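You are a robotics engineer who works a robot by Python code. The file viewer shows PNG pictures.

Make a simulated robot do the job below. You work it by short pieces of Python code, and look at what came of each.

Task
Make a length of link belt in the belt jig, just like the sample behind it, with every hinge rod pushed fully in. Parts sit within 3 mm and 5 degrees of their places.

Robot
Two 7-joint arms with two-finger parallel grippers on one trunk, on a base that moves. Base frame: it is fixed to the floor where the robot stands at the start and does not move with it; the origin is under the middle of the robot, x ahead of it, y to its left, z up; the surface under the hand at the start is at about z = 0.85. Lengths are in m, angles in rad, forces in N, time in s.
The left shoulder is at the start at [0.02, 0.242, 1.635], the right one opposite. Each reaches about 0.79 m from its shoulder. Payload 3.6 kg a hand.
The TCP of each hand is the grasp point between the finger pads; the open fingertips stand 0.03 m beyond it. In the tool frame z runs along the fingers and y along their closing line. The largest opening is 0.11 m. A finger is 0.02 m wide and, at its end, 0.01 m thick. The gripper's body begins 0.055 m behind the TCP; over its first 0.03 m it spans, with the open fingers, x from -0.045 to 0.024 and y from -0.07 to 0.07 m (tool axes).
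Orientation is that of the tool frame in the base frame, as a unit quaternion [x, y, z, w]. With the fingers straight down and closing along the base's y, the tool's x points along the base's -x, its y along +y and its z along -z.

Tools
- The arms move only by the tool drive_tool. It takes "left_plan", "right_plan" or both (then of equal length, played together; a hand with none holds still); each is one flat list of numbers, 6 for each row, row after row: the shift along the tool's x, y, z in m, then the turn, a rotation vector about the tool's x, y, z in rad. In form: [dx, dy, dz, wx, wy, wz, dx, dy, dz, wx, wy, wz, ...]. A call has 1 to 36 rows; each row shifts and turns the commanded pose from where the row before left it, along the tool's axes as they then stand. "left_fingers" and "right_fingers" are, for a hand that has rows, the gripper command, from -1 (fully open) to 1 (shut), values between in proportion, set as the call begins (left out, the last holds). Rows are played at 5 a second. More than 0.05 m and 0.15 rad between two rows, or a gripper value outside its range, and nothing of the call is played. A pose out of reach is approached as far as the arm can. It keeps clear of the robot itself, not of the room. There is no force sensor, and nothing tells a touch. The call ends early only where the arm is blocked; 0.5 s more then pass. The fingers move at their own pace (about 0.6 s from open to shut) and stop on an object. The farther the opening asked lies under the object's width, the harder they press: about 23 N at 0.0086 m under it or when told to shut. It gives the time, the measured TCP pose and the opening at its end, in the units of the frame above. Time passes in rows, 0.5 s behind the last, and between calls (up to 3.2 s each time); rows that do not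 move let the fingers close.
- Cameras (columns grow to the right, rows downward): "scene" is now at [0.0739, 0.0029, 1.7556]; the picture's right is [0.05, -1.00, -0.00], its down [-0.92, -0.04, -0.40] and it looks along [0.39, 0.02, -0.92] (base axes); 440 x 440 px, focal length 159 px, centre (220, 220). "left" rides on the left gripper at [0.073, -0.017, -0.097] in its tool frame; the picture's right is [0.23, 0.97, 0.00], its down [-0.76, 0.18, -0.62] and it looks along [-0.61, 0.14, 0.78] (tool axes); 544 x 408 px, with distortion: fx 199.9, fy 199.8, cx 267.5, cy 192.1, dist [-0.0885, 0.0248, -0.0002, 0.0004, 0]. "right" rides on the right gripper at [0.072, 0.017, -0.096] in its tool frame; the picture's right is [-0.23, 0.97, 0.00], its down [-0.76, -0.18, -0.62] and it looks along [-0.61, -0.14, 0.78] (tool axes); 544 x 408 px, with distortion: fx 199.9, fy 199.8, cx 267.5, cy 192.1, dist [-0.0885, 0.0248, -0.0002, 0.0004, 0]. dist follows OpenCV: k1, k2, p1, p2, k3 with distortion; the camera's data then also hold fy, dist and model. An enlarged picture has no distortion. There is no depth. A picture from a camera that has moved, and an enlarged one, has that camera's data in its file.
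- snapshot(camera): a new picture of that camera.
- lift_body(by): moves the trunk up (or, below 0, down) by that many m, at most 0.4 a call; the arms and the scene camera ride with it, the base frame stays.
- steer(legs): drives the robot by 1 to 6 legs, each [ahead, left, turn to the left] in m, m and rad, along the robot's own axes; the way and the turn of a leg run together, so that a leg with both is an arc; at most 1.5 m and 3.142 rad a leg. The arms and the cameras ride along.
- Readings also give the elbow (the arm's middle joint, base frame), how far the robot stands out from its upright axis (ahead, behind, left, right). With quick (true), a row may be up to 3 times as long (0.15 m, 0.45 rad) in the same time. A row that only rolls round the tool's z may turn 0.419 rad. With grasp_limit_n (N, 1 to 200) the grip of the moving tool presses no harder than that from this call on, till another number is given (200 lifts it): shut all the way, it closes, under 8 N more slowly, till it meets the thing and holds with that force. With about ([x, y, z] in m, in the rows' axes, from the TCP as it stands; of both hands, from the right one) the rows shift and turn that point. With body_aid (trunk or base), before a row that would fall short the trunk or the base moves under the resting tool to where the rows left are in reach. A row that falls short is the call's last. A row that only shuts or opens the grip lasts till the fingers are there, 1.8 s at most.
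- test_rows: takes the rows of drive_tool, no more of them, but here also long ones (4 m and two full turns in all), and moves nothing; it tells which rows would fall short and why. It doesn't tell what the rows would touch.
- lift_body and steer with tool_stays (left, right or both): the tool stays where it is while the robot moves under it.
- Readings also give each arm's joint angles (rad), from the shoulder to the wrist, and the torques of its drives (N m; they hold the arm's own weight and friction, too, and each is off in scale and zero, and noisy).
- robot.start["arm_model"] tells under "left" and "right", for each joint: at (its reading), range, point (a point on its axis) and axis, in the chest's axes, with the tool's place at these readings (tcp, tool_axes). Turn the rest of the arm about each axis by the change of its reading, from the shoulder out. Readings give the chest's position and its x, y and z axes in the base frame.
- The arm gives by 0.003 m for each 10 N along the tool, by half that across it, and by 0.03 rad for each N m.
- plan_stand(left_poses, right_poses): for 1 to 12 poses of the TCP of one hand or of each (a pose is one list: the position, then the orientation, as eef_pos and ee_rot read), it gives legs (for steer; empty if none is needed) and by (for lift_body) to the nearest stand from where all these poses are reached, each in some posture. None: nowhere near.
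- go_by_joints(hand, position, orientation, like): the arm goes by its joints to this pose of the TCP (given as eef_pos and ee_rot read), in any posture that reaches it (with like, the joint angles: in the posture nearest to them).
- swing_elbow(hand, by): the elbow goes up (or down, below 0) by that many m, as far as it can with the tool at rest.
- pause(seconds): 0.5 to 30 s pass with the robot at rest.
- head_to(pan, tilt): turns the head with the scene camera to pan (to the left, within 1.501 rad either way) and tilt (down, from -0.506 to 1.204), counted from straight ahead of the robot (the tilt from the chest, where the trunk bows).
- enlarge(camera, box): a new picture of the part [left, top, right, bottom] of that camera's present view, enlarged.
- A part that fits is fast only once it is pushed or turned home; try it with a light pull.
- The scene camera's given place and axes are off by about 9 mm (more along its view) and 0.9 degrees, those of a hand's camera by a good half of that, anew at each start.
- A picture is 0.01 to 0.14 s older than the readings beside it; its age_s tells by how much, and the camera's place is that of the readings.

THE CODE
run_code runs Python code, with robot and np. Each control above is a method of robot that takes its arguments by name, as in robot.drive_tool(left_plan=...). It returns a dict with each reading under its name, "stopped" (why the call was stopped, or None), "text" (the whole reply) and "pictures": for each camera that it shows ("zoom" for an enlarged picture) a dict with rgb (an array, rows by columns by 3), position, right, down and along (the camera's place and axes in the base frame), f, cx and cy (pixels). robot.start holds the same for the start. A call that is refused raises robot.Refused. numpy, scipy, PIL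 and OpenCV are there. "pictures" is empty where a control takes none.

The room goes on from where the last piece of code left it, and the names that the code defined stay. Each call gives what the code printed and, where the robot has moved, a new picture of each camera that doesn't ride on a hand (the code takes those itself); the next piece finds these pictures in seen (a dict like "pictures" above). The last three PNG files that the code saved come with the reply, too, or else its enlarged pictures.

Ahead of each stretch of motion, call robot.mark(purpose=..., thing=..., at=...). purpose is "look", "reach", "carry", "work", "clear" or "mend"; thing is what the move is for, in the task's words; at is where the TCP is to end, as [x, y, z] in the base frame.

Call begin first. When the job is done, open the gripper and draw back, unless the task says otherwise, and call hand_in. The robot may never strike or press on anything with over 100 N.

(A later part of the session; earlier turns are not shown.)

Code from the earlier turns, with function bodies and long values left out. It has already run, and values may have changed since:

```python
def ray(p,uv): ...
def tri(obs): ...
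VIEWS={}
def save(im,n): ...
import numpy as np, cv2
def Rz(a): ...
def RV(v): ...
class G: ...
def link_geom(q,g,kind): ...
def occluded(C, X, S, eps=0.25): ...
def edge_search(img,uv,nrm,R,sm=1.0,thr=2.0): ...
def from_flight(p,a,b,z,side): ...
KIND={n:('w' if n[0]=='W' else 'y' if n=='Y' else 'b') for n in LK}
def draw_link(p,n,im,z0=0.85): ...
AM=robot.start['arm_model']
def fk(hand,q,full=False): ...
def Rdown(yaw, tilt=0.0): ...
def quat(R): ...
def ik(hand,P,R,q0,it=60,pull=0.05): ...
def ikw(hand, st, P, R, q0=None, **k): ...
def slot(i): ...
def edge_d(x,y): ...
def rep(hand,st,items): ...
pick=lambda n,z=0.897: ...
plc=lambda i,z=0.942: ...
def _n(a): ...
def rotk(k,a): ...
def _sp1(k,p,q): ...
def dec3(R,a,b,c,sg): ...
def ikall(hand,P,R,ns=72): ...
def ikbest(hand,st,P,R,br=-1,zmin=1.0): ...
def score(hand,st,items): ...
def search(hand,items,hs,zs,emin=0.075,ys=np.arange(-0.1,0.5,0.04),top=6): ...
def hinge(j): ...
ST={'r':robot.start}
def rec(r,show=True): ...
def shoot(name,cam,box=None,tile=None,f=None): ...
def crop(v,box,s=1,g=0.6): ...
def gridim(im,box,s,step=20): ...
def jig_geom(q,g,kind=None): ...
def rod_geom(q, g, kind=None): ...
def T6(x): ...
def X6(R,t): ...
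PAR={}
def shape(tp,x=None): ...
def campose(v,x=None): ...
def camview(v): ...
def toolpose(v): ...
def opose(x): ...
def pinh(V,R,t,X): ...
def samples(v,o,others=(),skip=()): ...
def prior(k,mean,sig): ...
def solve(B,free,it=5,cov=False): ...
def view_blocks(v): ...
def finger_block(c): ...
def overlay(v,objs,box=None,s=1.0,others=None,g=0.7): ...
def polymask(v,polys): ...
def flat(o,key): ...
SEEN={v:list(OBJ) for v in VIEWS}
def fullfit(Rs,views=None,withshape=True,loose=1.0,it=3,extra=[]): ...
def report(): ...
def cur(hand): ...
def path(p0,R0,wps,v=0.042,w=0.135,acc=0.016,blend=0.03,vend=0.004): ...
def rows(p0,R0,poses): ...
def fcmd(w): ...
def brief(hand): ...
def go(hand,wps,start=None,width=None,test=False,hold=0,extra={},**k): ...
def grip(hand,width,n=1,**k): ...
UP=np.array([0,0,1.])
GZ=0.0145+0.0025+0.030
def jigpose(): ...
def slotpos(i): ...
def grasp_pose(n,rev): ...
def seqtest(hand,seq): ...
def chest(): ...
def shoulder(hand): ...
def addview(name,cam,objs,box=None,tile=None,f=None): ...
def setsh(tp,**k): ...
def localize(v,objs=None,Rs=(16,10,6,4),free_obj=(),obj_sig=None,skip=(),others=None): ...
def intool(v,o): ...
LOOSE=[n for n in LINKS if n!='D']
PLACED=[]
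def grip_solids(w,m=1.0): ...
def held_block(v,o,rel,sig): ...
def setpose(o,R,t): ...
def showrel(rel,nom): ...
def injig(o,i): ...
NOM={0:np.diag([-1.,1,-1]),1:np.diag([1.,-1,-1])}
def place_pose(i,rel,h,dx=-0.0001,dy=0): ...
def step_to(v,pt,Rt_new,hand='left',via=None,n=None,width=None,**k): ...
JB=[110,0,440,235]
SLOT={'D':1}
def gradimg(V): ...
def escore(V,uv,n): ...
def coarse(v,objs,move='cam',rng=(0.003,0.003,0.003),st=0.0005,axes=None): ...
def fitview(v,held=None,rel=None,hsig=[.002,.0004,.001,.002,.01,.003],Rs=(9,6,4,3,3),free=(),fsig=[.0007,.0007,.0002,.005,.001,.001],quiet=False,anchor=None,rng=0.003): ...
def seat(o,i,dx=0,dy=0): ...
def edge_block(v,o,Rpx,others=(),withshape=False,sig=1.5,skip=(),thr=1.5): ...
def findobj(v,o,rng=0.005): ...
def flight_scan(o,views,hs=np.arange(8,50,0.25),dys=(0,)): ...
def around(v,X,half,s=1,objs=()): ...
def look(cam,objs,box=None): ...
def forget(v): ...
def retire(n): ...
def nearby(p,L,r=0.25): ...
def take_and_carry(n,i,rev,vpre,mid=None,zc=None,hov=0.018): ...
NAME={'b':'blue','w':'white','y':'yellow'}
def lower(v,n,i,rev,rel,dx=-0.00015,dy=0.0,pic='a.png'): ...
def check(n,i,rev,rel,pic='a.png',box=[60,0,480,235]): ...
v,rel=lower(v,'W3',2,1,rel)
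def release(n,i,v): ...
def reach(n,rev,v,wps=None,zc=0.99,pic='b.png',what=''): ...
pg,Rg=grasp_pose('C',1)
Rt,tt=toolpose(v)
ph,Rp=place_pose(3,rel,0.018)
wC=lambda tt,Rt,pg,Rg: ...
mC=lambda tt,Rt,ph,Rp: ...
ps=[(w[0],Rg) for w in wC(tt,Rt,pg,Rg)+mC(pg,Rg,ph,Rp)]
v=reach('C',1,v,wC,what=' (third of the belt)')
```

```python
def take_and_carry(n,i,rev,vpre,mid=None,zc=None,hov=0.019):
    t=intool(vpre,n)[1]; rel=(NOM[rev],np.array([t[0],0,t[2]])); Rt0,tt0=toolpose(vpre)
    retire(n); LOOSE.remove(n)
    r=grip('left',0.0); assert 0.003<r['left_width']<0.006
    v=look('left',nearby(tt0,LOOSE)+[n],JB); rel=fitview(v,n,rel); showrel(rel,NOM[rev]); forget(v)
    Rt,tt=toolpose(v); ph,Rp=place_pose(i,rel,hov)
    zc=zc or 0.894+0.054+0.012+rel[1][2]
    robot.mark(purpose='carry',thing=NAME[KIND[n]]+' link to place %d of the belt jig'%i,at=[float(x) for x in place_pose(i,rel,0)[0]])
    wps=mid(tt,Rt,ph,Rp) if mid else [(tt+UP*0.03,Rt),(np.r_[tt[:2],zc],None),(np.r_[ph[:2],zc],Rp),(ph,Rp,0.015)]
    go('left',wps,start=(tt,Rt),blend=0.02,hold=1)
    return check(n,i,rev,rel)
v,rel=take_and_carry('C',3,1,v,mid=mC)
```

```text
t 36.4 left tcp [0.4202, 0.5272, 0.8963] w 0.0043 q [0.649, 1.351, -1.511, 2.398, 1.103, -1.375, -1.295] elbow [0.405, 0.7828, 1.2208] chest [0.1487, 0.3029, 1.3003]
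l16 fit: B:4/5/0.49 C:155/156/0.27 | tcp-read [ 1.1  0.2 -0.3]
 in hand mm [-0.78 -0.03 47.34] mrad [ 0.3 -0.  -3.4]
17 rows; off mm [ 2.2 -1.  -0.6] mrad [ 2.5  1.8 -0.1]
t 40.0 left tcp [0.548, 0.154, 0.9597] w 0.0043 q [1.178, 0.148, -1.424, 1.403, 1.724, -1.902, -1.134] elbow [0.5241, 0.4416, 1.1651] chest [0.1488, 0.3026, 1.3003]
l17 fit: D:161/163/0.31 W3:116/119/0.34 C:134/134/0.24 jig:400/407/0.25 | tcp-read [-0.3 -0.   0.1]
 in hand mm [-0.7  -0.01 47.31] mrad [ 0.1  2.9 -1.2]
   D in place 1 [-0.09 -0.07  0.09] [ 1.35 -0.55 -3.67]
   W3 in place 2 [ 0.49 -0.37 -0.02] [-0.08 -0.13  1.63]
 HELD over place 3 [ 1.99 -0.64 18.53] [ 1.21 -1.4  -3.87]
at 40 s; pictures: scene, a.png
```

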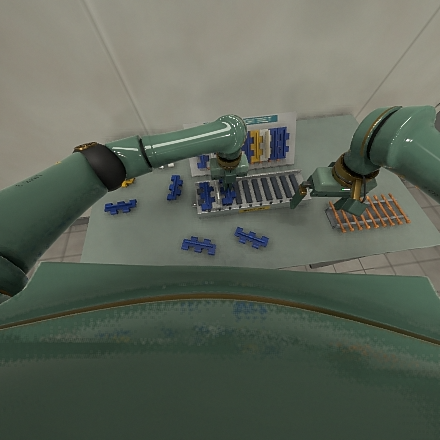

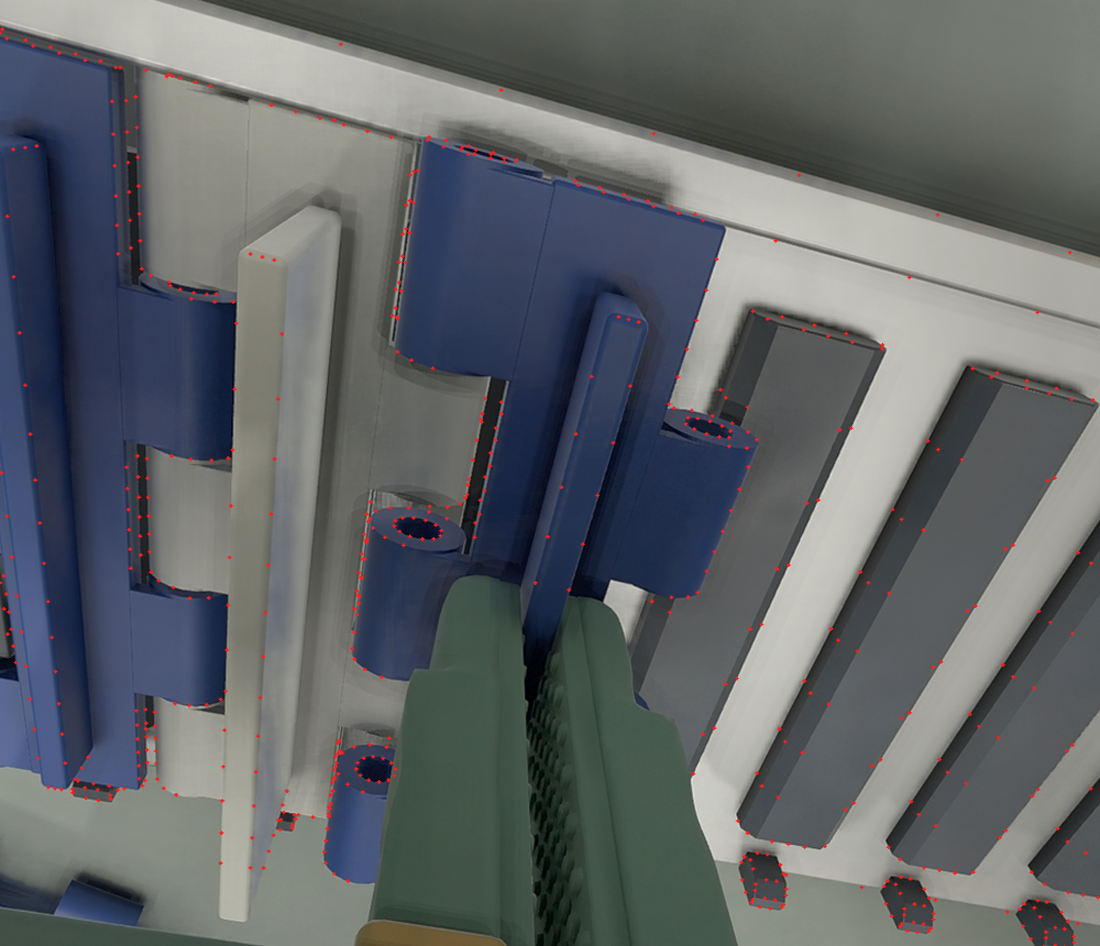

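```python
def aim_x(i):
    nb=[o for o in PLACED if abs(SLOT[o]-i)==1]; lo,hi=-0.9,0.65
    for o in nb: x=injig(o,SLOT[o])[0][0]; lo=max(lo,x-0.8); hi=min(hi,x+0.8)
    return (lo+hi)/2,(hi-lo)/2
def align_and_lower(v,n,i,rev,rel):
    for k in range(3):
        ax,tol=aim_x(i); x,w=injig(n,i); print('aim',round(ax,2),'tol',round(tol,2))
        if abs(x[0]-ax)<max(tol-0.25,0.2) and abs(x[1])<0.9 and abs(w[2])<8 and x[2]<18: break
        Rt,tt=toolpose(v); p1,Rp=place_pose(i,rel,0.0162,ax/1000,0)
        rec(robot.drive_tool(left_plan=rows(tt,Rt,[(p1,Rp)])),False)
        v,rel=check(n,i,rev,rel,None)
    else: raise RuntimeError('not aligned')
    Rt,tt=toolpose(v); p2,Rp=place_pose(i,rel,0.0,ax/1000,0); p2[:2]=tt[:2]+0.6*(p2[:2]-tt[:2]); h=tt[2]-p2[2]
    ps=[(p2+UP*h*f,Rt) for f in(0.78,0.4,0.08,0)]
    rec(robot.drive_tool(left_plan=rows(tt,Rt,ps)),False); brief('left')
    v,rel=check(n,i,rev,rel); x,w=injig(n,i)
    ok=x[2]<0.9 and abs(w[1])<12 and abs(w[0])<25; print('SEATED' if ok else 'NOT SEATED')
    return v,rel,ok
v,rel,ok=align_and_lower(v,'C',3,1,rel)
```

```text
aim 0.17 tol 0.48
l18 fit: D:162/163/0.35 W3:119/119/0.51 C:133/134/0.22 jig:389/396/0.23 | tcp-read [ 1.3 -0.7 -1.3]
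 in hand mm [-0.71 -0.01 47.32] mrad [ 0.   2.5 -0.8]
   D in place 1 [-0.16 -0.05  0.06] [ 1.24 -0.83 -3.23]
   W3 in place 2 [ 0.49 -0.34 -0.  ] [ 0.27 -0.25  1.78]
 HELD over place 3 [ 0.17 -0.54 16.03] [ 0.64 -2.26  5.58]
aim 0.17 tol 0.48
t 41.7 left tcp [0.5454, 0.1546, 0.9417] w 0.0043 q [1.143, 0.143, -1.431, 1.381, 1.676, -1.864, -1.157] elbow [0.516, 0.4425, 1.1565] chest [0.1488, 0.3026, 1.3003]
l19 fit: D:151/155/0.34 W3:109/113/0.60 C:96/96/0.55 jig:286/290/0.32 | tcp-read [ 0.6  0.5 -0.6]
 in hand mm [-0.55 -0.15 46.96] mrad [-0.4  6.3 -0.4]
   D in place 1 [-0.11 -0.15  0.04] [ 1.5  -0.82 -4.39]
   W3 in place 2 [ 0.34 -0.46 -0.01] [ 0.1  -0.4  -2.79]
 HELD over place 3 [0.2  0.23 0.21] [-0.02 -4.    4.47]
SEATED
at 42 s; pictures: scene, a.png
```

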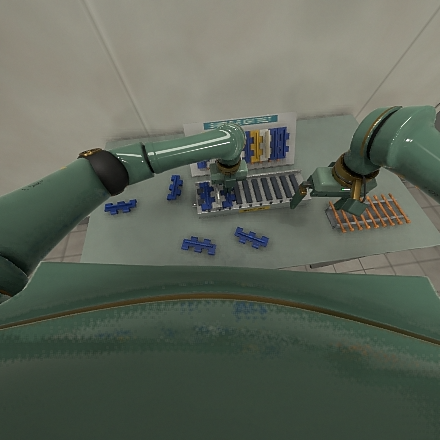

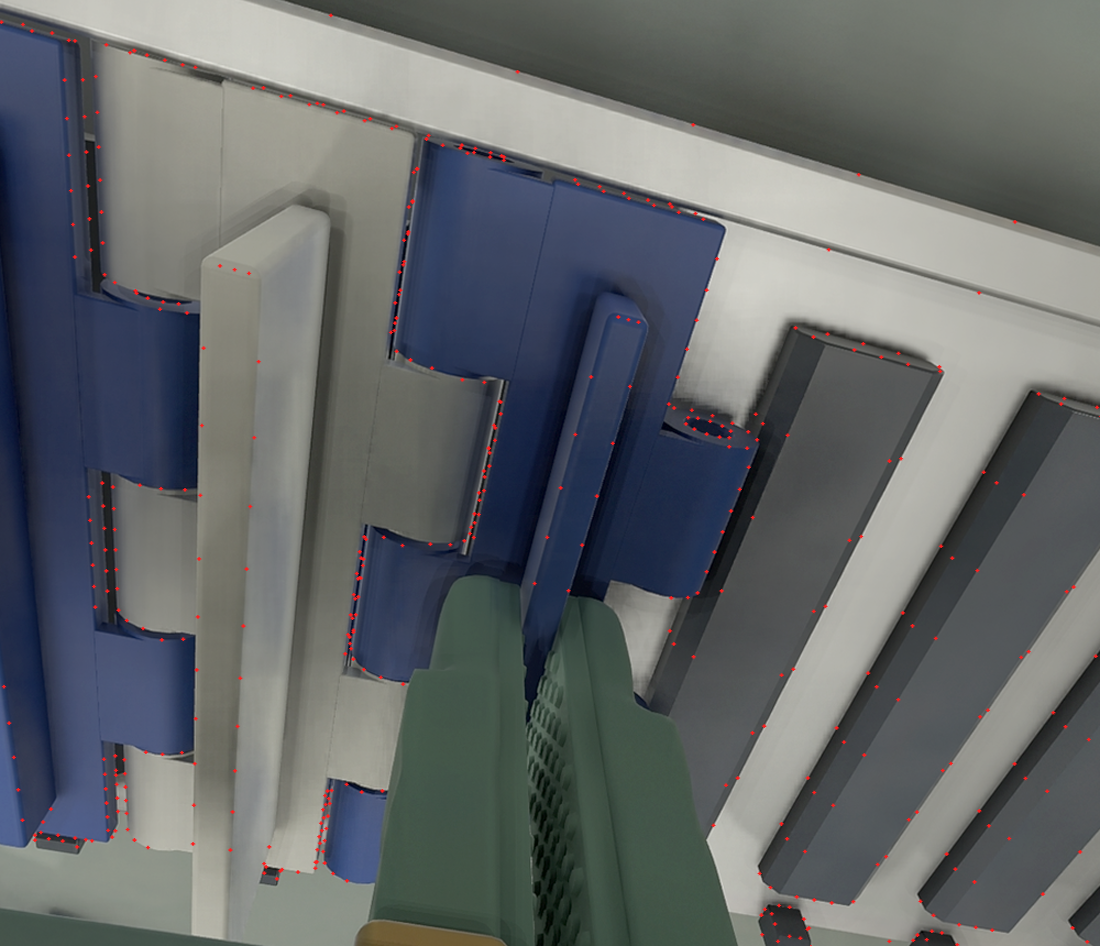

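```python
v=release('C',3,v)
v=reach('B',1,v,what=' (fourth of the belt)')
t=intool(v,'B')[1]; assert abs(t[1])<0.004 and 0.045<t[2]<0.050 and abs(t[0])<0.006
v,rel=take_and_carry('B',4,1,v)
```

```text
t 42.2 left tcp [0.5458, 0.1543, 0.9412] w 0.0239 q [1.141, 0.141, -1.431, 1.377, 1.674, -1.864, -1.161] elbow [0.516, 0.4425, 1.1565] chest [0.1488, 0.3026, 1.3003]
l20 fit: D:148/155/0.36 W3:85/88/0.48 C:114/114/0.42 jig:244/250/0.21 | tcp-read [ 0.3  0.6 -0.5]
   D in place 1 [-0.1  -0.02  0.06] [ 1.88 -1.61 -4.07]
   W3 in place 2 [ 0.32 -0.43  0.03] [-0.92 -0.48 -3.36]
   C in place 3 [-0.12  0.23  0.17] [-0.11 -0.37  4.08]
16 rows; off mm [-1.5  0.3  0.1] mrad [ 3.4  2.  -1.8]
t 45.9 left tcp [0.3957, 0.3116, 0.8959] w 0.0239 q [1.018, 0.546, -1.756, 2.169, 1.405, -1.791, 0.541] elbow [0.5096, 0.5724, 1.1335] chest [0.1487, 0.3027, 1.3001]
l21 fit: B:148/148/0.24 jig:53/77/0.72 | tcp-read [0.8 1.2 0.7]
 in hand mm [-2.18  1.78 47.73] mrad [-1.3 -1.6  0.3]
t 46.4 left tcp [0.3977, 0.3126, 0.8952] w 0.004 q [1.016, 0.546, -1.756, 2.166, 1.405, -1.789, 0.538] elbow [0.5096, 0.5724, 1.1335] chest [0.1488, 0.3027, 1.3001]
l22 fit: B:156/157/0.18 | tcp-read [-0.4  0.4 -0.1]
 in hand mm [-2.22  0.08 46.97] mrad [ 0.  -1.7 -0.1]
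16 rows; off mm [-1.4 -1.2  3.6] mrad [-5.8  0.2 -1.3]
t 49.9 left tcp [0.5392, 0.1162, 0.9635] w 0.004 q [1.168, 0.021, -1.386, 1.269, 1.693, -1.92, -1.145] elbow [0.5041, 0.4042, 1.1633] chest [0.1488, 0.3026, 1.3003]
l23 fit: D:114/115/0.81 W3:111/111/0.37 C:143/143/0.50 B:134/134/0.22 jig:421/425/0.24 | tcp-read [ 0.5  0.  -0.7]
 in hand mm [-2.26 -0.01 46.99] mrad [-0.3 -2.2 -1. ]
   D in place 1 [-0.08  0.09  0.05] [ 0.4  -1.46 -3.78]
   W3 in place 2 [ 0.68 -0.37  0.04] [ 0.51 -0.31  1.01]
   C in place 3 [-0.09 -0.07  0.14] [ 0.82 -0.48  3.78]
 HELD over place 4 [-0.77 -1.43 21.81] [-6.    0.04  1.02]
at 50 s; pictures: scene, b.png, a.png
```

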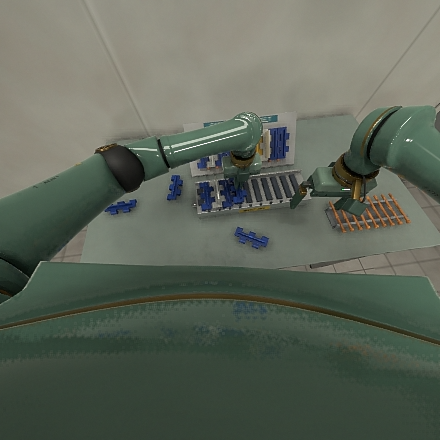

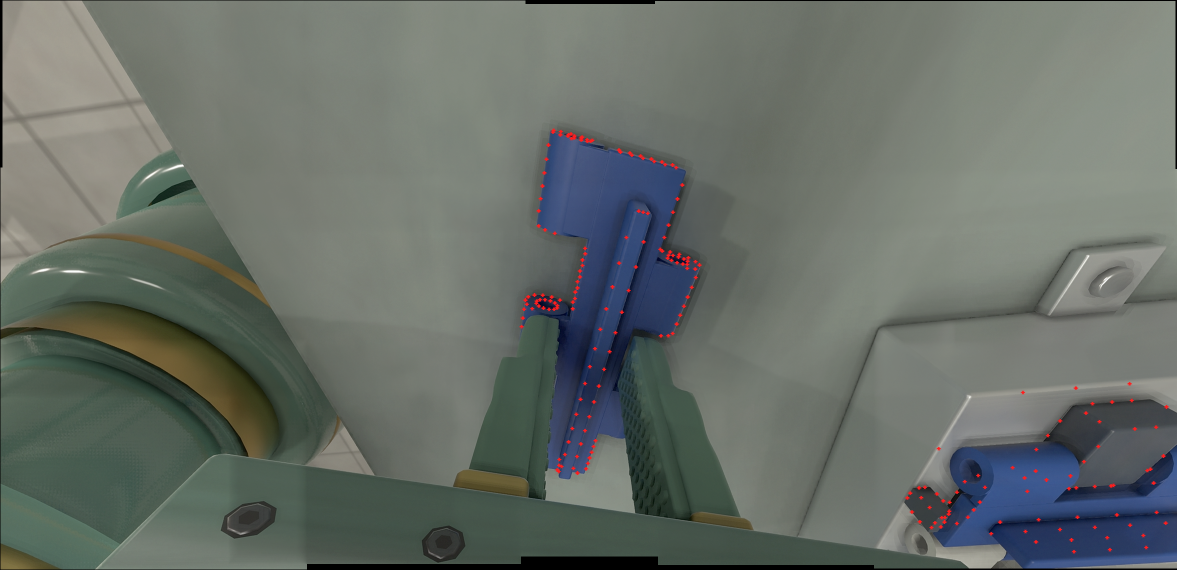

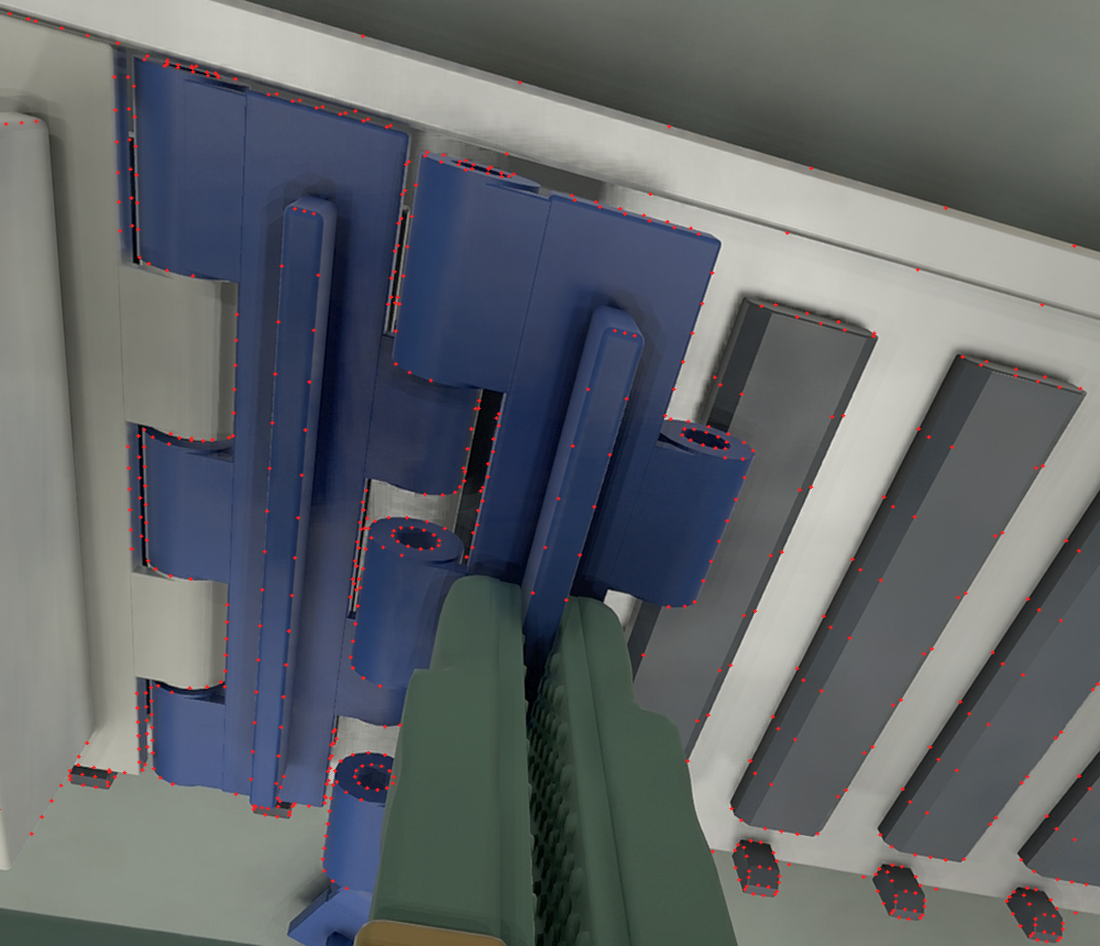

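```python
v,rel,ok=align_and_lower(v,'B',4,1,rel)
```

```text
aim -0.12 tol 0.77
l24 fit: D:109/110/0.59 W3:108/108/0.37 C:121/121/0.50 B:134/134/0.33 jig:372/378/0.22 | tcp-read [0.3 1.  0.2]
 in hand mm [-2.23 -0.06 46.93] mrad [-0.5 -0.8 -0.8]
   D in place 1 [-0.09  0.11  0.02] [-1.32 -1.48 -2.54]
   W3 in place 2 [ 0.68 -0.38  0.07] [ 1.48 -0.14  1.5 ]
   C in place 3 [-0.1   0.    0.12] [ 1.57 -0.67  4.83]
 HELD over place 4 [ 0.2   0.48 15.27] [ 2.88 -1.27  1.32]
aim -0.12 tol 0.77
t 51.6 left tcp [0.5414, 0.1161, 0.9412] w 0.004 q [1.134, 0.007, -1.396, 1.218, 1.641, -1.878, -1.192] elbow [0.5013, 0.4035, 1.1522] chest [0.1487, 0.3026, 1.3003]
l25 fit: D:75/77/0.79 W3:98/101/0.31 C:143/144/0.50 B:94/94/0.36 jig:260/264/0.22 | tcp-read [-0.3  1.1  0.3]
 in hand mm [-2.22  0.08 46.83] mrad [-1.1 -3.5 -0.5]
   D in place 1 [-0.17 -0.03  0.01] [-2.37 -1.49 -1.18]
   W3 in place 2 [ 0.78 -0.41  0.1 ] [ 2.46 -0.02  2.02]
   C in place 3 [-0.17 -0.12  0.1 ] [ 2.45 -0.84  3.57]
 HELD over place 4 [0.54 0.08 0.74] [2.44 0.67 1.45]
SEATED
at 52 s; pictures: scene, a.png
```

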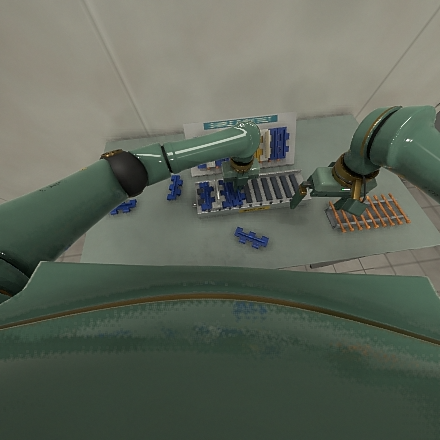

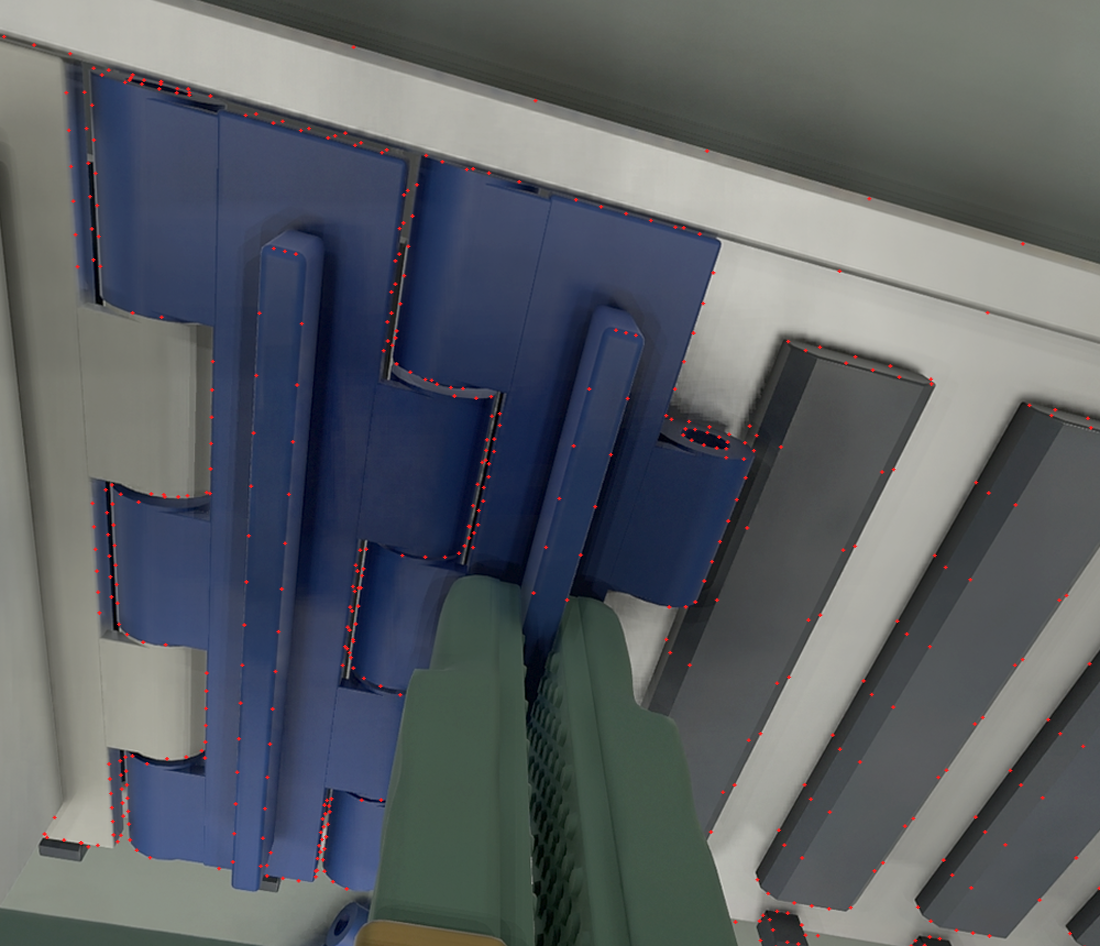

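```python
v=release('B',4,v)
def P7(p,R): return [float(x) for x in p]+quat(R)
def plc7(i,rev,h=0): return P7(slotpos(i)+UP*(GZ+h),Rdown(PAR['o_jig'][3]+np.pi*rev))
S2=[P7(*grasp_pose('W2',1)),plc7(5,1),P7(*grasp_pose('F',1)),plc7(6,1),P7(*grasp_pose('Y',0)),plc7(7,0),P7(*grasp_pose('W1',0)),plc7(8,0),P7(*grasp_pose('E',0)),plc7(9,0),P7(*grasp_pose('A',0)),plc7(10,0)]
print(robot.plan_stand(left_poses=S2)['text'])
for P in[[0.92,0.55,0.896],[0.95,0.5,0.896],[0.9,0.3,0.896],[0.95,0.3,0.9],[0.98,0.5,0.9]]:
    print(P,robot.plan_stand(left_poses=[P7(P,Rdown(-1.6))])['text'].replace('\n',' '))
print(ST['r']['text'])
save(cv2.resize(crop(VIEWS['l21'],[0,100,900,1140]),None,fx=.8,fy=.8),'a.png')
```

```text
t 52.2 left tcp [0.5391, 0.117, 0.9413] w 0.0238 q [1.133, 0.007, -1.396, 1.22, 1.641, -1.878, -1.19] elbow [0.5013, 0.4035, 1.1522] chest [0.1488, 0.3026, 1.3003]
l26 fit: D:74/76/0.57 W3:97/100/0.31 C:117/117/0.38 B:111/111/0.35 jig:225/229/0.21 | tcp-read [ 1.4  0.2 -0.2]
   D in place 1 [-0.14  0.05  0.  ] [-3.36 -1.16 -1.62]
   W3 in place 2 [ 0.84 -0.4   0.21] [3.07 0.07 1.77]
   C in place 3 [-0.15 -0.07  0.1 ] [ 3.15 -1.11  2.91]
   B in place 4 [ 0.48  0.07 -0.03] [-0.69 -0.    0.15]
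legs: [[0.0, 0.075, 0.0], [0.0, 0.0, -1.047]]
by: -0.1
[0.92, 0.55, 0.896] legs: [[0.0, 0.15, 0.0], [0.0, 0.0, -0.524]] by: -0.1
[0.95, 0.5, 0.896] legs: [[0.0, 0.15, 0.0], [0.0, 0.0, -0.524]] by: -0.1
[0.9, 0.3, 0.896] legs: [[0.0, 0.15, 0.0], [0.0, 0.0, -1.047]] by: -0.1
[0.95, 0.3, 0.9] legs: [[0.0, 0.15, 0.0], [0.0, 0.0, -1.047]] by: -0.1
[0.98, 0.5, 0.9] legs: [[0.3, 0.75, 0.0], [0.0, 0.0, -0.524]] by: -0.2
time: 52.2
left_eef_pos: [0.5391, 0.117, 0.9413]
left_ee_rot: [0.996, -0.087, 0.001, -0.002]
left_width: 0.0238
left_joint angles: [1.133, 0.007, -1.396, 1.22, 1.641, -1.878, -1.19]
left_joint torques: [14.57, -3.83, 5.17, 3.56, -0.01, -0.11, 0.01]
left_elbow: [0.5013, 0.4035, 1.1522]
right_eef_pos: [0.3555, -0.0325, 1.0464]
right_ee_rot: [0.175, 0.985, 0.001, -0.001]
right_width: 0.1099
right_joint angles: [0.794, 0.958, -0.841, 2.314, 2.114, -2.363, 2.019]
right_joint torques: [10.79, 4.89, 4.74, 2.42, -0.03, 0.07, -0.03]
right_elbow: [0.139, -0.2076, 1.1677]
left joints allow a turn about the tool's z of: [1.745, -4.189]
trunk travel left (down, up): [-0.414, 0.349]
robot x, y, heading: [0.1251, 0.3071, -0.351]
stands out: [0.551, 0.303, 0.298, 0.558]
chest position: [0.1488, 0.3026, 1.3003]
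chest axes: [[0.9366, -0.3442, -0.0652], [0.3449, 0.9386, 0.0002], [0.0611, -0.0226, 0.9979]]
head pan, tilt: [0.049, 1.164]
at 52 s; pictures: scene, a.png
```

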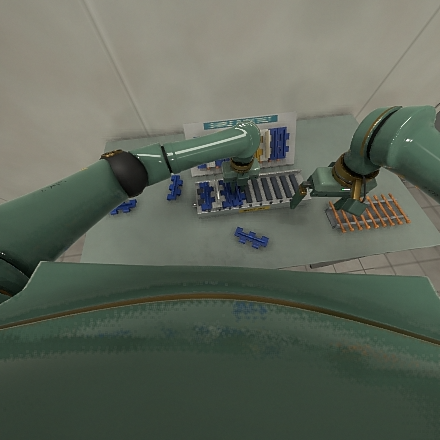

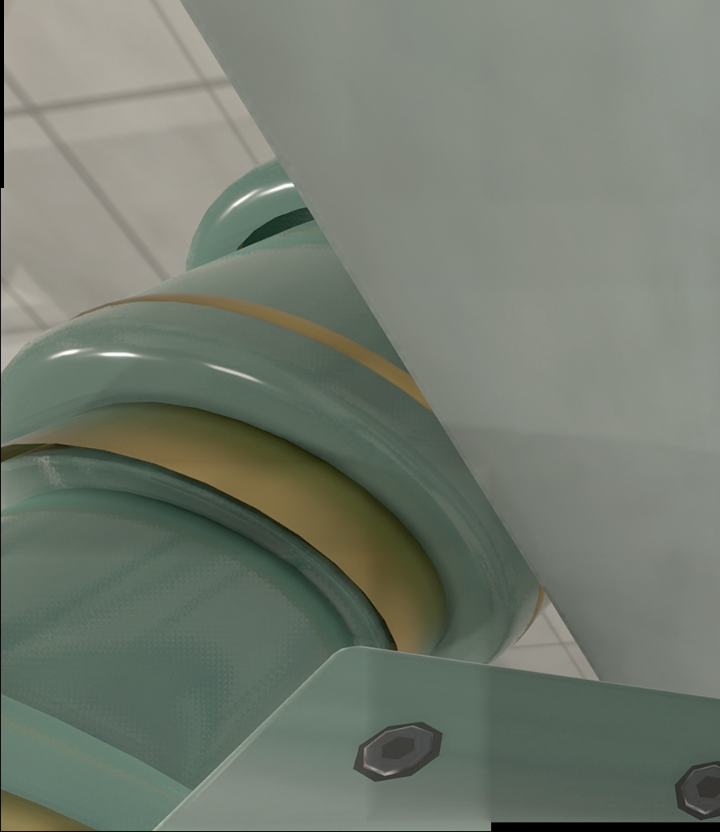

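```python
V=camview('l21')
for uv in[(545/.8,600/.8+100),(520/.8,640/.8+100),(190/.8,250/.8+100),(80/.8,315/.8+100)]:
    d=ray(V,uv)[0]; c=V['position']; n=d[:2]/np.linalg.norm(d[:2]); w=np.array([0.127,0.308])-c[:2]; s_=w@n
    print('ray passes axis at',round(float(np.cross(np.r_[n,0],np.r_[w,0])[2]),3),'z',round(c[2]+s_*d[2]/np.linalg.norm(d[:2]),3))
def ikbest(hand,st,P,R,br=-1,zmin=1.02):
    Rb=Rz(st[2])@RV([0,0.0653,0]); c=np.array([st[0],st[1],st[3]])+Rz(st[2])@[0.022,0,0]; Q,EL=ikall(hand,Rb.T@(np.array(P)-c),Rb.T@R)
    if len(Q)==0: return -1,None,None
    lim=np.array(AM[hand]['range']); ELw=EL@Rb.T+c
    mg=np.minimum(Q-lim[:,0],lim[:,1]-Q); mg[:,3]=np.minimum(Q[:,3]-0.45,mg[:,3]+0.1); mg=mg.min(1)
    sg=1 if hand=='left' else -1
    ok=(ELw[:,2]>zmin)&((sg*EL[:,1]>0.2)|(EL[:,0]>0.2))&(np.sign(Q[:,5])==br if br else True)&(EL[:,2]<0.02)
    if not ok.any(): return -1,None,None
    i=np.where(ok,mg,-9).argmax(); return mg[i],Q[i],ELw[i]
def items(seq):
    o=[]
    for n,i,rev in seq:
        p,R=grasp_pose(n,rev); Rp=Rdown(PAR['o_jig'][3]+np.pi*rev)
        o+=[(n,p,R),(n+'^',p+UP*0.07,R),('s%d'%i,slotpos(i)+UP*GZ,Rp),('s%d^'%i,slotpos(i)+UP*0.115,Rp)]
    return o
it2=items([('W2',5,1),('F',6,1),('Y',7,0),('W1',8,0),('E',9,0),('A',10,0)])
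out=[]
for h in range(-75,-35,5):
    for y in np.arange(0.2,0.44,0.02):
        x=0.3536-0.1727*(0.747-y)-0.13/0.985; st=[x,y,np.radians(h),1.30]
        out.append((round(score('left',st,it2),3),round(x,3),round(y,2),h))
out.sort(reverse=True); print([[float(a) for a in o] for o in out[:8]])
st=[out[0][1],out[0][2],np.radians(out[0][3]),1.30]
for n,p,R in it2: m,q,el=ikbest('left',st,p,R); print(n,round(m,2),q.round(2),el.round(2))
```

```text
ray passes axis at -0.085 z 0.74
ray passes axis at -0.086 z 0.768
ray passes axis at 0.099 z 0.724
ray passes axis at 0.089 z 0.771
[[0.407, 0.155, 0.36, -65.0], [0.401, 0.151, 0.34, -60.0], [0.378, 0.158, 0.38, -70.0], [0.374, 0.148, 0.32, -55.0], [0.366, 0.155, 0.36, -70.0], [0.366, 0.151, 0.34, -65.0], [0.364, 0.148, 0.32, -60.0], [0.356, 0.162, 0.4, -75.0]]
W2 0.89 [-0.22  0.8   0.52  1.48  1.48 -1.97 -0.37] [0.59 0.55 1.09]
W2^ 0.84 [ 1.08  1.73 -1.58  1.62  1.96 -1.18 -0.39] [0.67 0.57 1.31]
s5 0.76 [ 0.79  0.74 -1.01  1.85  1.66 -2.03 -0.6 ] [0.64 0.35 1.12]
s5^ 0.66 [ 0.96  0.8  -1.05  1.95  1.9  -2.16 -0.44] [0.66 0.34 1.16]
F 0.55 [-0.36  0.48  0.49  2.06  1.44 -2.26 -1.7 ] [0.5  0.57 1.04]
F^ 0.41 [-0.46  0.72  0.55  2.21  1.78 -2.36 -1.41] [0.55 0.6  1.09]
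s6 0.9 [ 0.95  0.67 -1.16  1.71  1.67 -1.93 -0.64] [0.64 0.31 1.14]
s6^ 0.8 [ 1.12  0.73 -1.21  1.81  1.89 -2.04 -0.5 ] [0.66 0.3  1.18]
Y 0.71 [ 0.64  0.39  1.85  1.57  0.07 -2.15 -2.11] [0.58 0.36 1.06]
Y^ 0.69 [ 0.92  0.49  1.84  1.71 -0.21 -2.18 -2.3 ] [0.63 0.32 1.12]
s7 0.63 [ 1.5   0.57 -1.92  1.55  1.84 -1.36  2.37] [0.64 0.24 1.25]
s7^ 0.57 [ 1.63  0.62 -1.88  1.65  1.97 -1.5   2.43] [0.65 0.25 1.29]
W1 0.56 [-0.48  0.97  0.74  1.01  1.58 -1.67 -0.92] [0.61 0.6  1.15]
W1^ 0.73 [ 1.05  0.71  1.81  1.18 -0.5  -1.89 -1.89] [0.67 0.36 1.17]
s8 0.68 [ 1.43  0.47 -1.8   1.37  1.86 -1.45  2.32] [0.62 0.22 1.23]
s8^ 0.63 [ 1.61  0.51 -1.85  1.48  2.02 -1.51  2.37] [0.63 0.22 1.28]
E 0.52 [ 0.64  0.15  2.05  2.05  0.26 -2.31 -2.04] [0.52 0.32 1.04]
E^ 0.42 [ 1.01  0.39  2.06  2.19 -0.23 -2.16 -2.5 ] [0.61 0.29 1.12]
s9 0.71 [ 1.18  0.34 -1.33  1.16  1.7  -1.77  2.3 ] [0.58 0.21 1.17]
s9^ 0.7 [ 1.59  0.38 -1.83  1.27  2.06 -1.54  2.3 ] [0.6  0.19 1.28]
A 0.58 [ 0.58  0.47 -1.17  2.03  1.45 -2.21  0.91] [0.56 0.33 1.05]
A^ 0.44 [ 0.77  0.49 -1.2   2.18  1.79 -2.4   1.2 ] [0.58 0.3  1.09]
s10 0.43 [ 0.99  0.03 -0.67  0.88  1.22 -2.04  2.12] [0.5  0.18 1.13]
s10^ 0.57 [ 1.2   0.19 -1.04  1.02  1.68 -2.08  2.35] [0.54 0.18 1.18]
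at 52 s; pictures: none, as the robot has not moved
```

```python
for nm,ob in {'FR':[('s0',(992,160)),('s2',(1076,91)),('s4',(600+1497/2,77/2))],'FL':[('s0',(559,97)),('s2',(549,152)),('s4',(600+147/2,227/2))],'NR':[('s0',(951,352)),('s2',(1070,322)),('s4',(600+1465/2,697/2))],
 'w8 near':[('s0',(833,304)),('s2',(945,305)),('s4',(600+1170/2,628/2))],'w8 far':[('s0',(847,205)),('s2',(945,185)),('s4',(600+1170/2,299/2))]}.items():
    X,e=tri([(camview(a),u) for a,u in ob]); Rj,tj=jigpose(); print(nm,X,'jig frame',Rj.T@(X-tj),np.round(e,4))
```

```text
FR [ 0.7643 -0.2127  0.9985] jig frame [ 0.2798 -0.2289  0.1046] [0.0015 0.0012 0.0006]
FL [0.844  0.2377 0.9974] jig frame [0.2799 0.2285 0.1034] [0.0008 0.0009 0.0003]
NR [ 0.6275 -0.1912  0.8543] jig frame [ 0.1414 -0.2315 -0.0397] [0.0007 0.0008 0.0001]
w8 near [ 0.6435 -0.0581  0.9164] jig frame [ 0.134  -0.0976  0.0225] [0.0011 0.0018 0.0014]
w8 far [ 0.7074 -0.067   0.9934] jig frame [ 0.1984 -0.0953  0.0994] [0.0021 0.0013 0.0009]
at 52 s; pictures: none, as the robot has not moved
```

```python
Rt,tt=toolpose(v)
go('left',[(np.r_[tt[:2],1.0],Rt)],start=(tt,Rt))
robot.mark(purpose='reach',thing='white link (fifth of the belt)',at=[float(x) for x in grasp_pose('W2',1)[0]])
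r=rec(robot.steer(legs=[[-0.002,0.04,-0.696]],tool_stays='left'))
```

```text
4 rows; off mm [-0.3  0.3  0.8] mrad [ 0.5  1.  -0.1]
t 53.4 left tcp [0.5402, 0.1175, 1.0008] w 0.0238 q [1.241, 0.035, -1.379, 1.323, 1.806, -2.007, -1.063] elbow [0.5163, 0.4049, 1.1831] chest [0.1487, 0.3026, 1.3003]
time: 59.5
left_eef_pos: [0.5414, 0.1168, 0.9994]
left_ee_rot: [0.996, -0.087, 0.0, -0.002]
left_width: 0.0238
left_joint angles: [1.147, 0.908, -1.346, 2.044, 1.841, -1.894, -0.557]
left_joint torques: [11.44, 2.42, 5.95, 2.42, 0.0, -0.09, -0.09]
left_elbow: [0.6761, 0.3727, 1.2048]
right_eef_pos: [0.1057, -0.0672, 1.0475]
right_ee_rot: [0.502, 0.865, 0.001, 0.0]
right_width: 0.1099
right_joint angles: [0.794, 0.958, -0.841, 2.314, 2.114, -2.363, 2.019]
right_joint torques: [10.94, 4.79, 4.65, 2.31, 0.09, -0.01, 0.01]
right_elbow: [-0.1748, -0.0615, 1.1626]
trunk travel left (down, up): [-0.414, 0.349]
robot x, y, heading: [0.1518, 0.341, -1.048]
stands out: [0.448, 0.304, 0.538, 0.557]
chest position: [0.1633, 0.3208, 1.3005]
chest axes: [[0.4966, -0.8655, -0.0652], [0.8673, 0.4977, -0.0003], [0.0327, -0.0564, 0.9979]]
head pan, tilt: [0.049, 1.164]
at 60 s; pictures: scene
```

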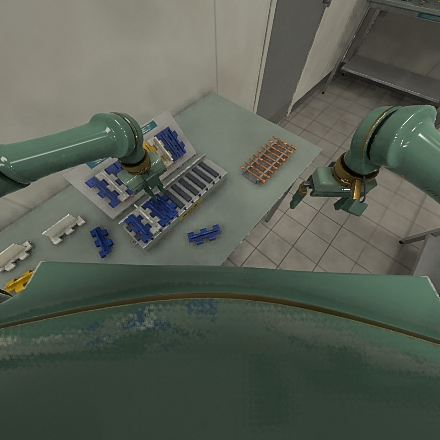

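```python
v=look('left',PLACED+['jig']); fitview(v); forget(v)
def J(u,v_,z): Rj,tj=jigpose(); return np.r_[(tj+Rz(PAR['o_jig'][3])@[u,v_,0])[:2],z]
Rt,tt=toolpose(v); ps=[]
for n,i,rev in[('W2',5,1),('F',6,1),('Y',7,0),('W1',8,0),('E',9,0),('A',10,0)]:
    pg,Rg=grasp_pose(n,rev); pp=slotpos(i)+UP*GZ; Rp=Rdown(PAR['o_jig'][3]+np.pi*rev)
    ps+=[(np.r_[pg[:2],0.97],Rg),(pg,Rg),(np.r_[pg[:2],0.97],Rg),(np.r_[pp[:2],1.01],Rp),(pp,Rp),(np.r_[pp[:2],1.0],Rp)]
for k in(18,24):
    try: print(robot.test_rows(left_plan=rows(tt,Rt,ps[:k]))['text'])
    except robot.Refused as e: print(e)
wFar=lambda tt,Rt,pg,Rg:([(tt+UP*0.03,Rt),(np.r_[tt[:2],1.0],None)] if tt[2]<0.97 else [])+[(J(0.06,0.27,1.0),None),(np.r_[pg[:2],0.965],Rg),(pg,Rg,0.02)]
pg,Rg=grasp_pose('W2',1); go('left',wFar(tt,Rt,pg,Rg),start=(tt,Rt),test=True)
```

```text
l27 fit: D:154/154/0.60 W3:140/142/0.32 C:141/141/0.61 B:154/154/0.43 jig:476/486/0.24 | tcp-read [-0.  -0.1  0.7]
every row is in reach
row 19 goes too far
18 rows; test: every row is in reach
at 60 s; pictures: scene, 579_zoom.png, 580_zoom.png, 581_zoom.png
```

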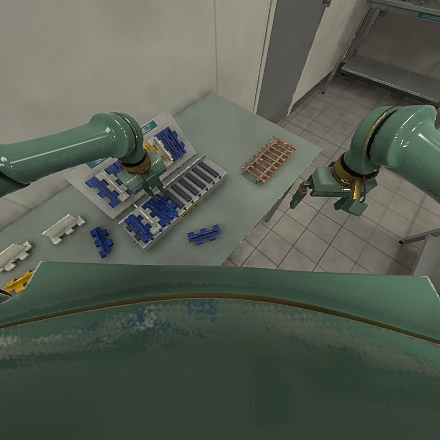

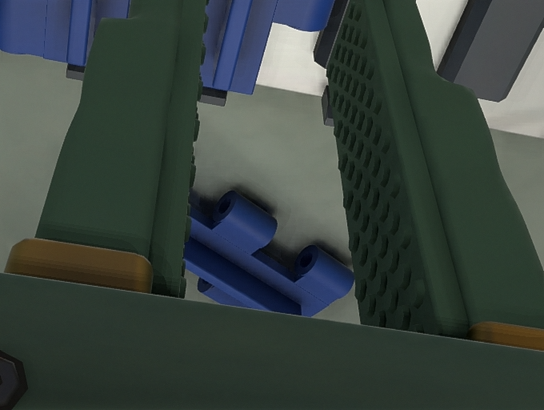

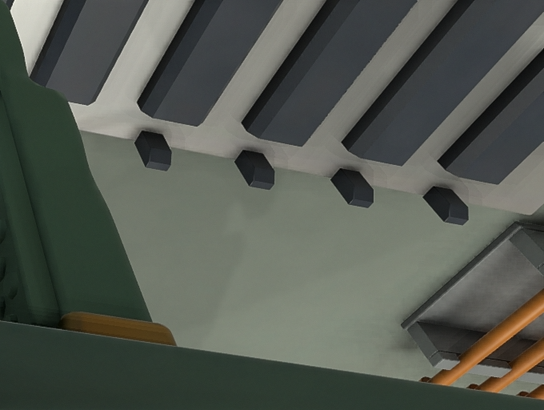

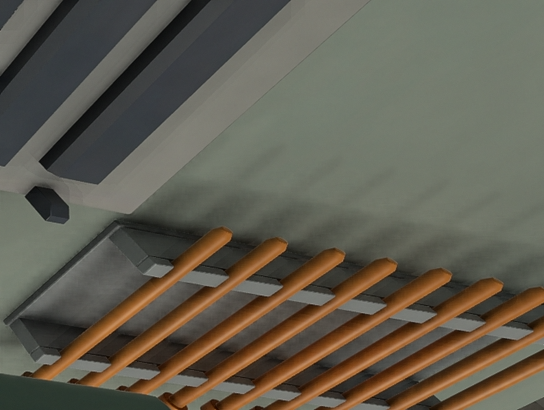

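```python
v=reach('W2',1,v,wFar,what=' (fifth of the belt)')
def pre_ok(v,n):
    t=intool(v,n)[1]; assert abs(t[1])<0.005 and 0.045<t[2]<0.050 and abs(t[0])<0.006, t
pre_ok(v,'W2')
mFar=lambda tt,Rt,ph,Rp:[(tt+UP*0.03,Rt),(np.r_[tt[:2],0.975],None),(J(0.05,0.29,1.012),None),(np.r_[ph[:2],1.012],Rp),(ph,Rp,0.015)]
v,rel=take_and_carry('W2',5,1,v,mid=mFar)
```

```text
18 rows; off mm [-1.  -0.3  0.4] mrad [ 5.4 -3.3 -0.7]
t 63.5 left tcp [0.8214, 0.3818, 0.8961] w 0.0238 q [0.782, 1.51, -1.4, 1.44, 1.895, -1.044, -0.487] elbow [0.6685, 0.5474, 1.2666] chest [0.1631, 0.3209, 1.3005]
l28 fit: W2:128/131/0.33 F:117/117/0.27 | tcp-read [ 0.4  0.8 -0.2]
 in hand mm [-0.97  0.83 47.03] mrad [-0.2 -6.1 -1. ]
t 64.3 left tcp [0.8217, 0.3815, 0.8959] w 0.0044 q [0.782, 1.508, -1.398, 1.438, 1.895, -1.045, -0.487] elbow [0.6681, 0.547, 1.2657] chest [0.1632, 0.3208, 1.3004]
l29 fit: F:42/49/0.17 W2:151/154/0.24 | tcp-read [ 0.4  0.8 -0.3]
 in hand mm [-0.86 -0.02 46.54] mrad [-0.1 -2.6 -1.2]
20 rows; off mm [ 1.  -1.3  3.2] mrad [-11.6   3.6  -0.2]
t 68.5 left tcp [0.5335, 0.0787, 0.9627] w 0.0044 q [1.023, 0.763, -1.276, 1.869, 1.712, -1.878, -0.625] elbow [0.6528, 0.3434, 1.169] chest [0.1636, 0.3219, 1.3036]
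l30 fit: W3:90/91/0.27 C:148/153/0.36 B:136/136/0.54 W2:130/132/0.32 jig:367/384/0.22 | tcp-read [ 0.4  0.8 -0.8]
 in hand mm [-0.79 -0.03 46.43] mrad [-0.6 -1.5 -1.1]
   W3 in place 2 [ 0.76 -0.51  0.21] [3.96 0.11 1.45]
   C in place 3 [-0.14 -0.07  0.04] [ 2.84 -1.32  2.62]
   B in place 4 [ 0.63 -0.08  0.01] [0.12 0.13 0.91]
 HELD over place 5 [ 1.43 -0.73 21.5 ] [-11.91  -0.42   2.15]
at 68 s; pictures: scene, b.png, a.png
```

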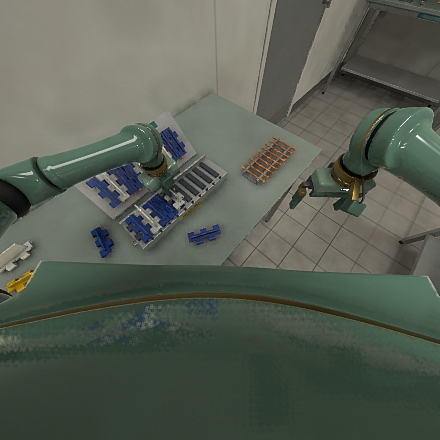

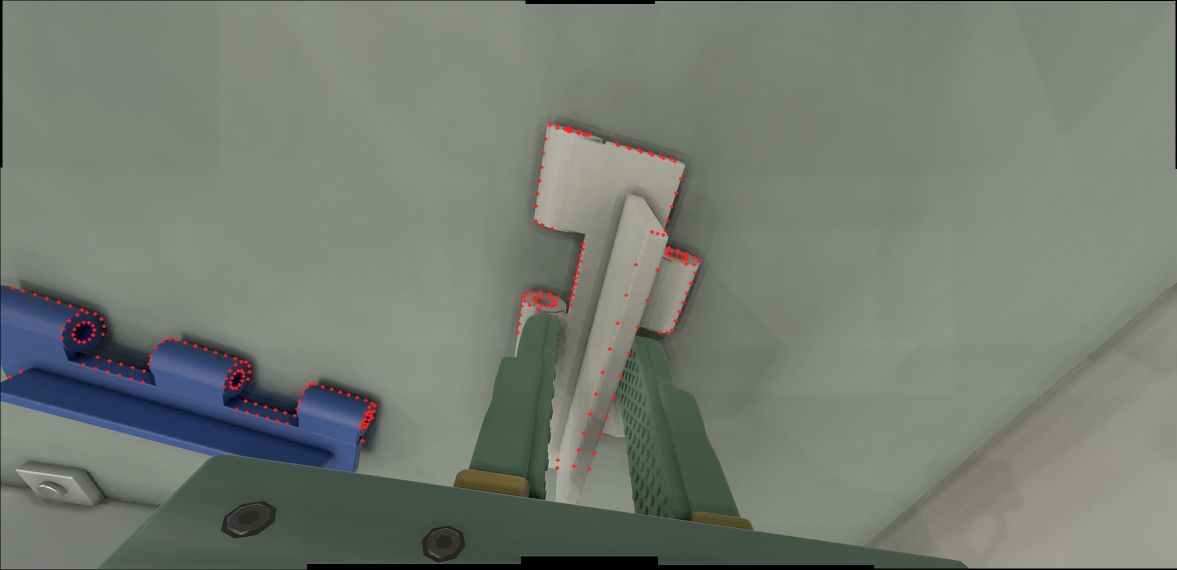

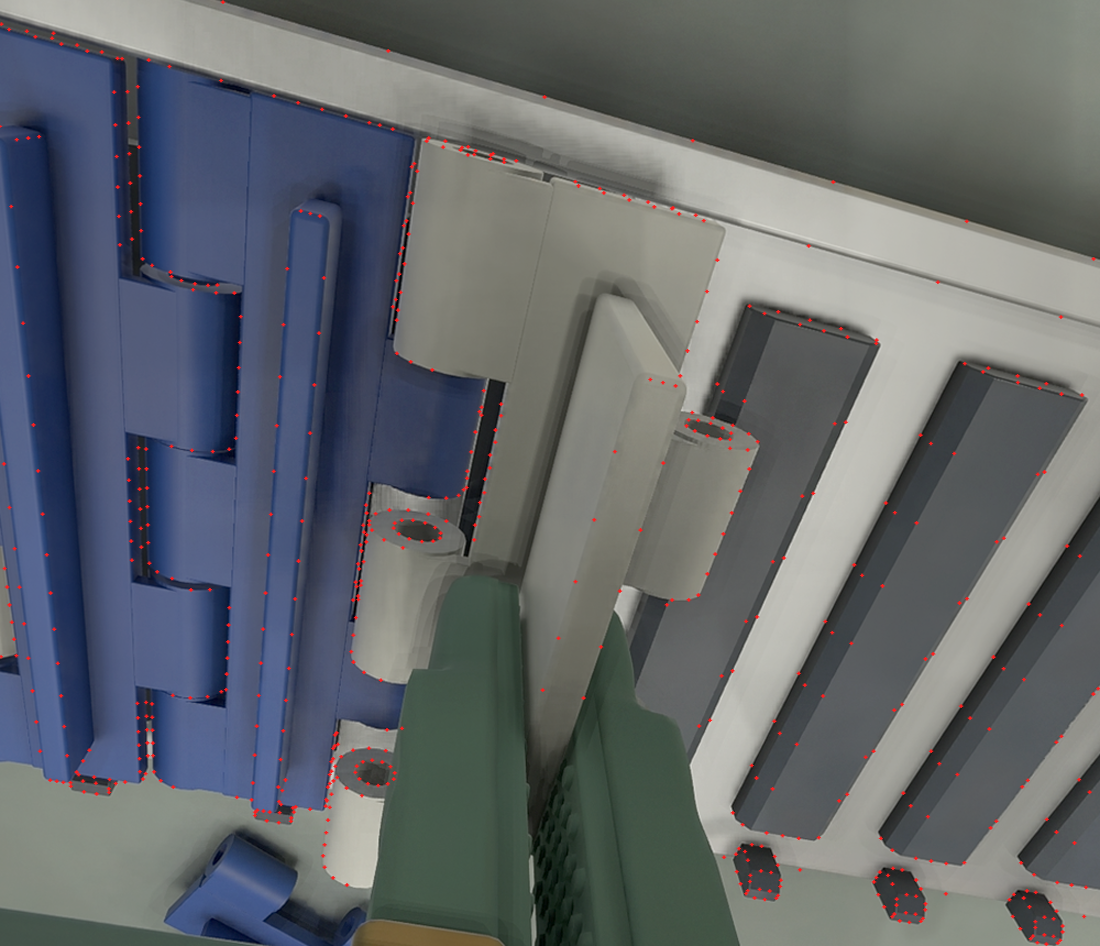

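```python
v,rel,ok=align_and_lower(v,'W2',5,1,rel)
```

```text
aim 0.24 tol 0.41
l31 fit: W3:83/85/0.27 C:145/153/0.39 B:134/134/0.54 W2:130/132/0.24 jig:347/353/0.22 | tcp-read [-0.5 -0.   0.1]
 in hand mm [-0.83  0.02 46.49] mrad [-1.2 -2.8 -0.9]
   W3 in place 2 [ 0.69 -0.48  0.18] [4.48 0.12 1.61]
   C in place 3 [-0.16 -0.06 -0.01] [ 2.92 -1.53  2.55]
   B in place 4 [ 0.66 -0.04  0.04] [1.08 0.25 0.97]
 HELD over place 5 [-0.5  -0.23 15.9 ] [ 0.08 -0.16  2.03]
aim 0.26 tol 0.39
l32 fit: W3:85/88/0.24 C:146/153/0.39 B:119/119/0.46 W2:126/132/0.24 jig:343/352/0.23 | tcp-read [ 0.6 -0.3  0.7]
 in hand mm [-0.78 -0.03 46.39] mrad [-1.5 -1.3 -0.7]
   W3 in place 2 [ 0.79 -0.55  0.16] [5.32 0.08 1.12]
   C in place 3 [-0.14 -0.11 -0.05] [ 2.84 -1.69  2.12]
   B in place 4 [ 0.67 -0.05  0.06] [1.96 0.35 1.42]
 HELD over place 5 [ 0.5   0.36 16.35] [-0.39 -0.3   1.58]
aim 0.26 tol 0.39
l33 fit: W3:84/84/0.24 C:144/153/0.38 B:120/120/0.52 W2:129/132/0.56 jig:338/349/0.23 | tcp-read [ 0.6 -0.4  0.7]
 in hand mm [-0.62 -0.14 46.09] mrad [-1.6  2.3 -0.8]
   W3 in place 2 [ 0.79 -0.57  0.15] [5.96 0.01 0.94]
   C in place 3 [-0.15 -0.11 -0.09] [ 2.8  -1.8   2.18]
   B in place 4 [ 0.68 -0.08  0.06] [2.73 0.38 1.36]
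 HELD over place 5 [ 1.04  0.18 16.1 ] [-0.6  -4.07  1.77]
Traceback (most recent call last):
  File "code51", line 2, in <module>
    v,rel,ok=align_and_lower(v,'W2',5,1,rel)
             ~~~~~~~~~~~~~~~^^^^^^^^^^^^^^^^
  File "code42", line 13, in align_and_lower
    else: raise RuntimeError('not aligned')
          ^^^^^^^^^^^^^^^^^^^^^^^^^^^^^^^^^
RuntimeError: not aligned
at 70 s; pictures: scene, 670_zoom.png, 671_zoom.png, 672_zoom.png
```

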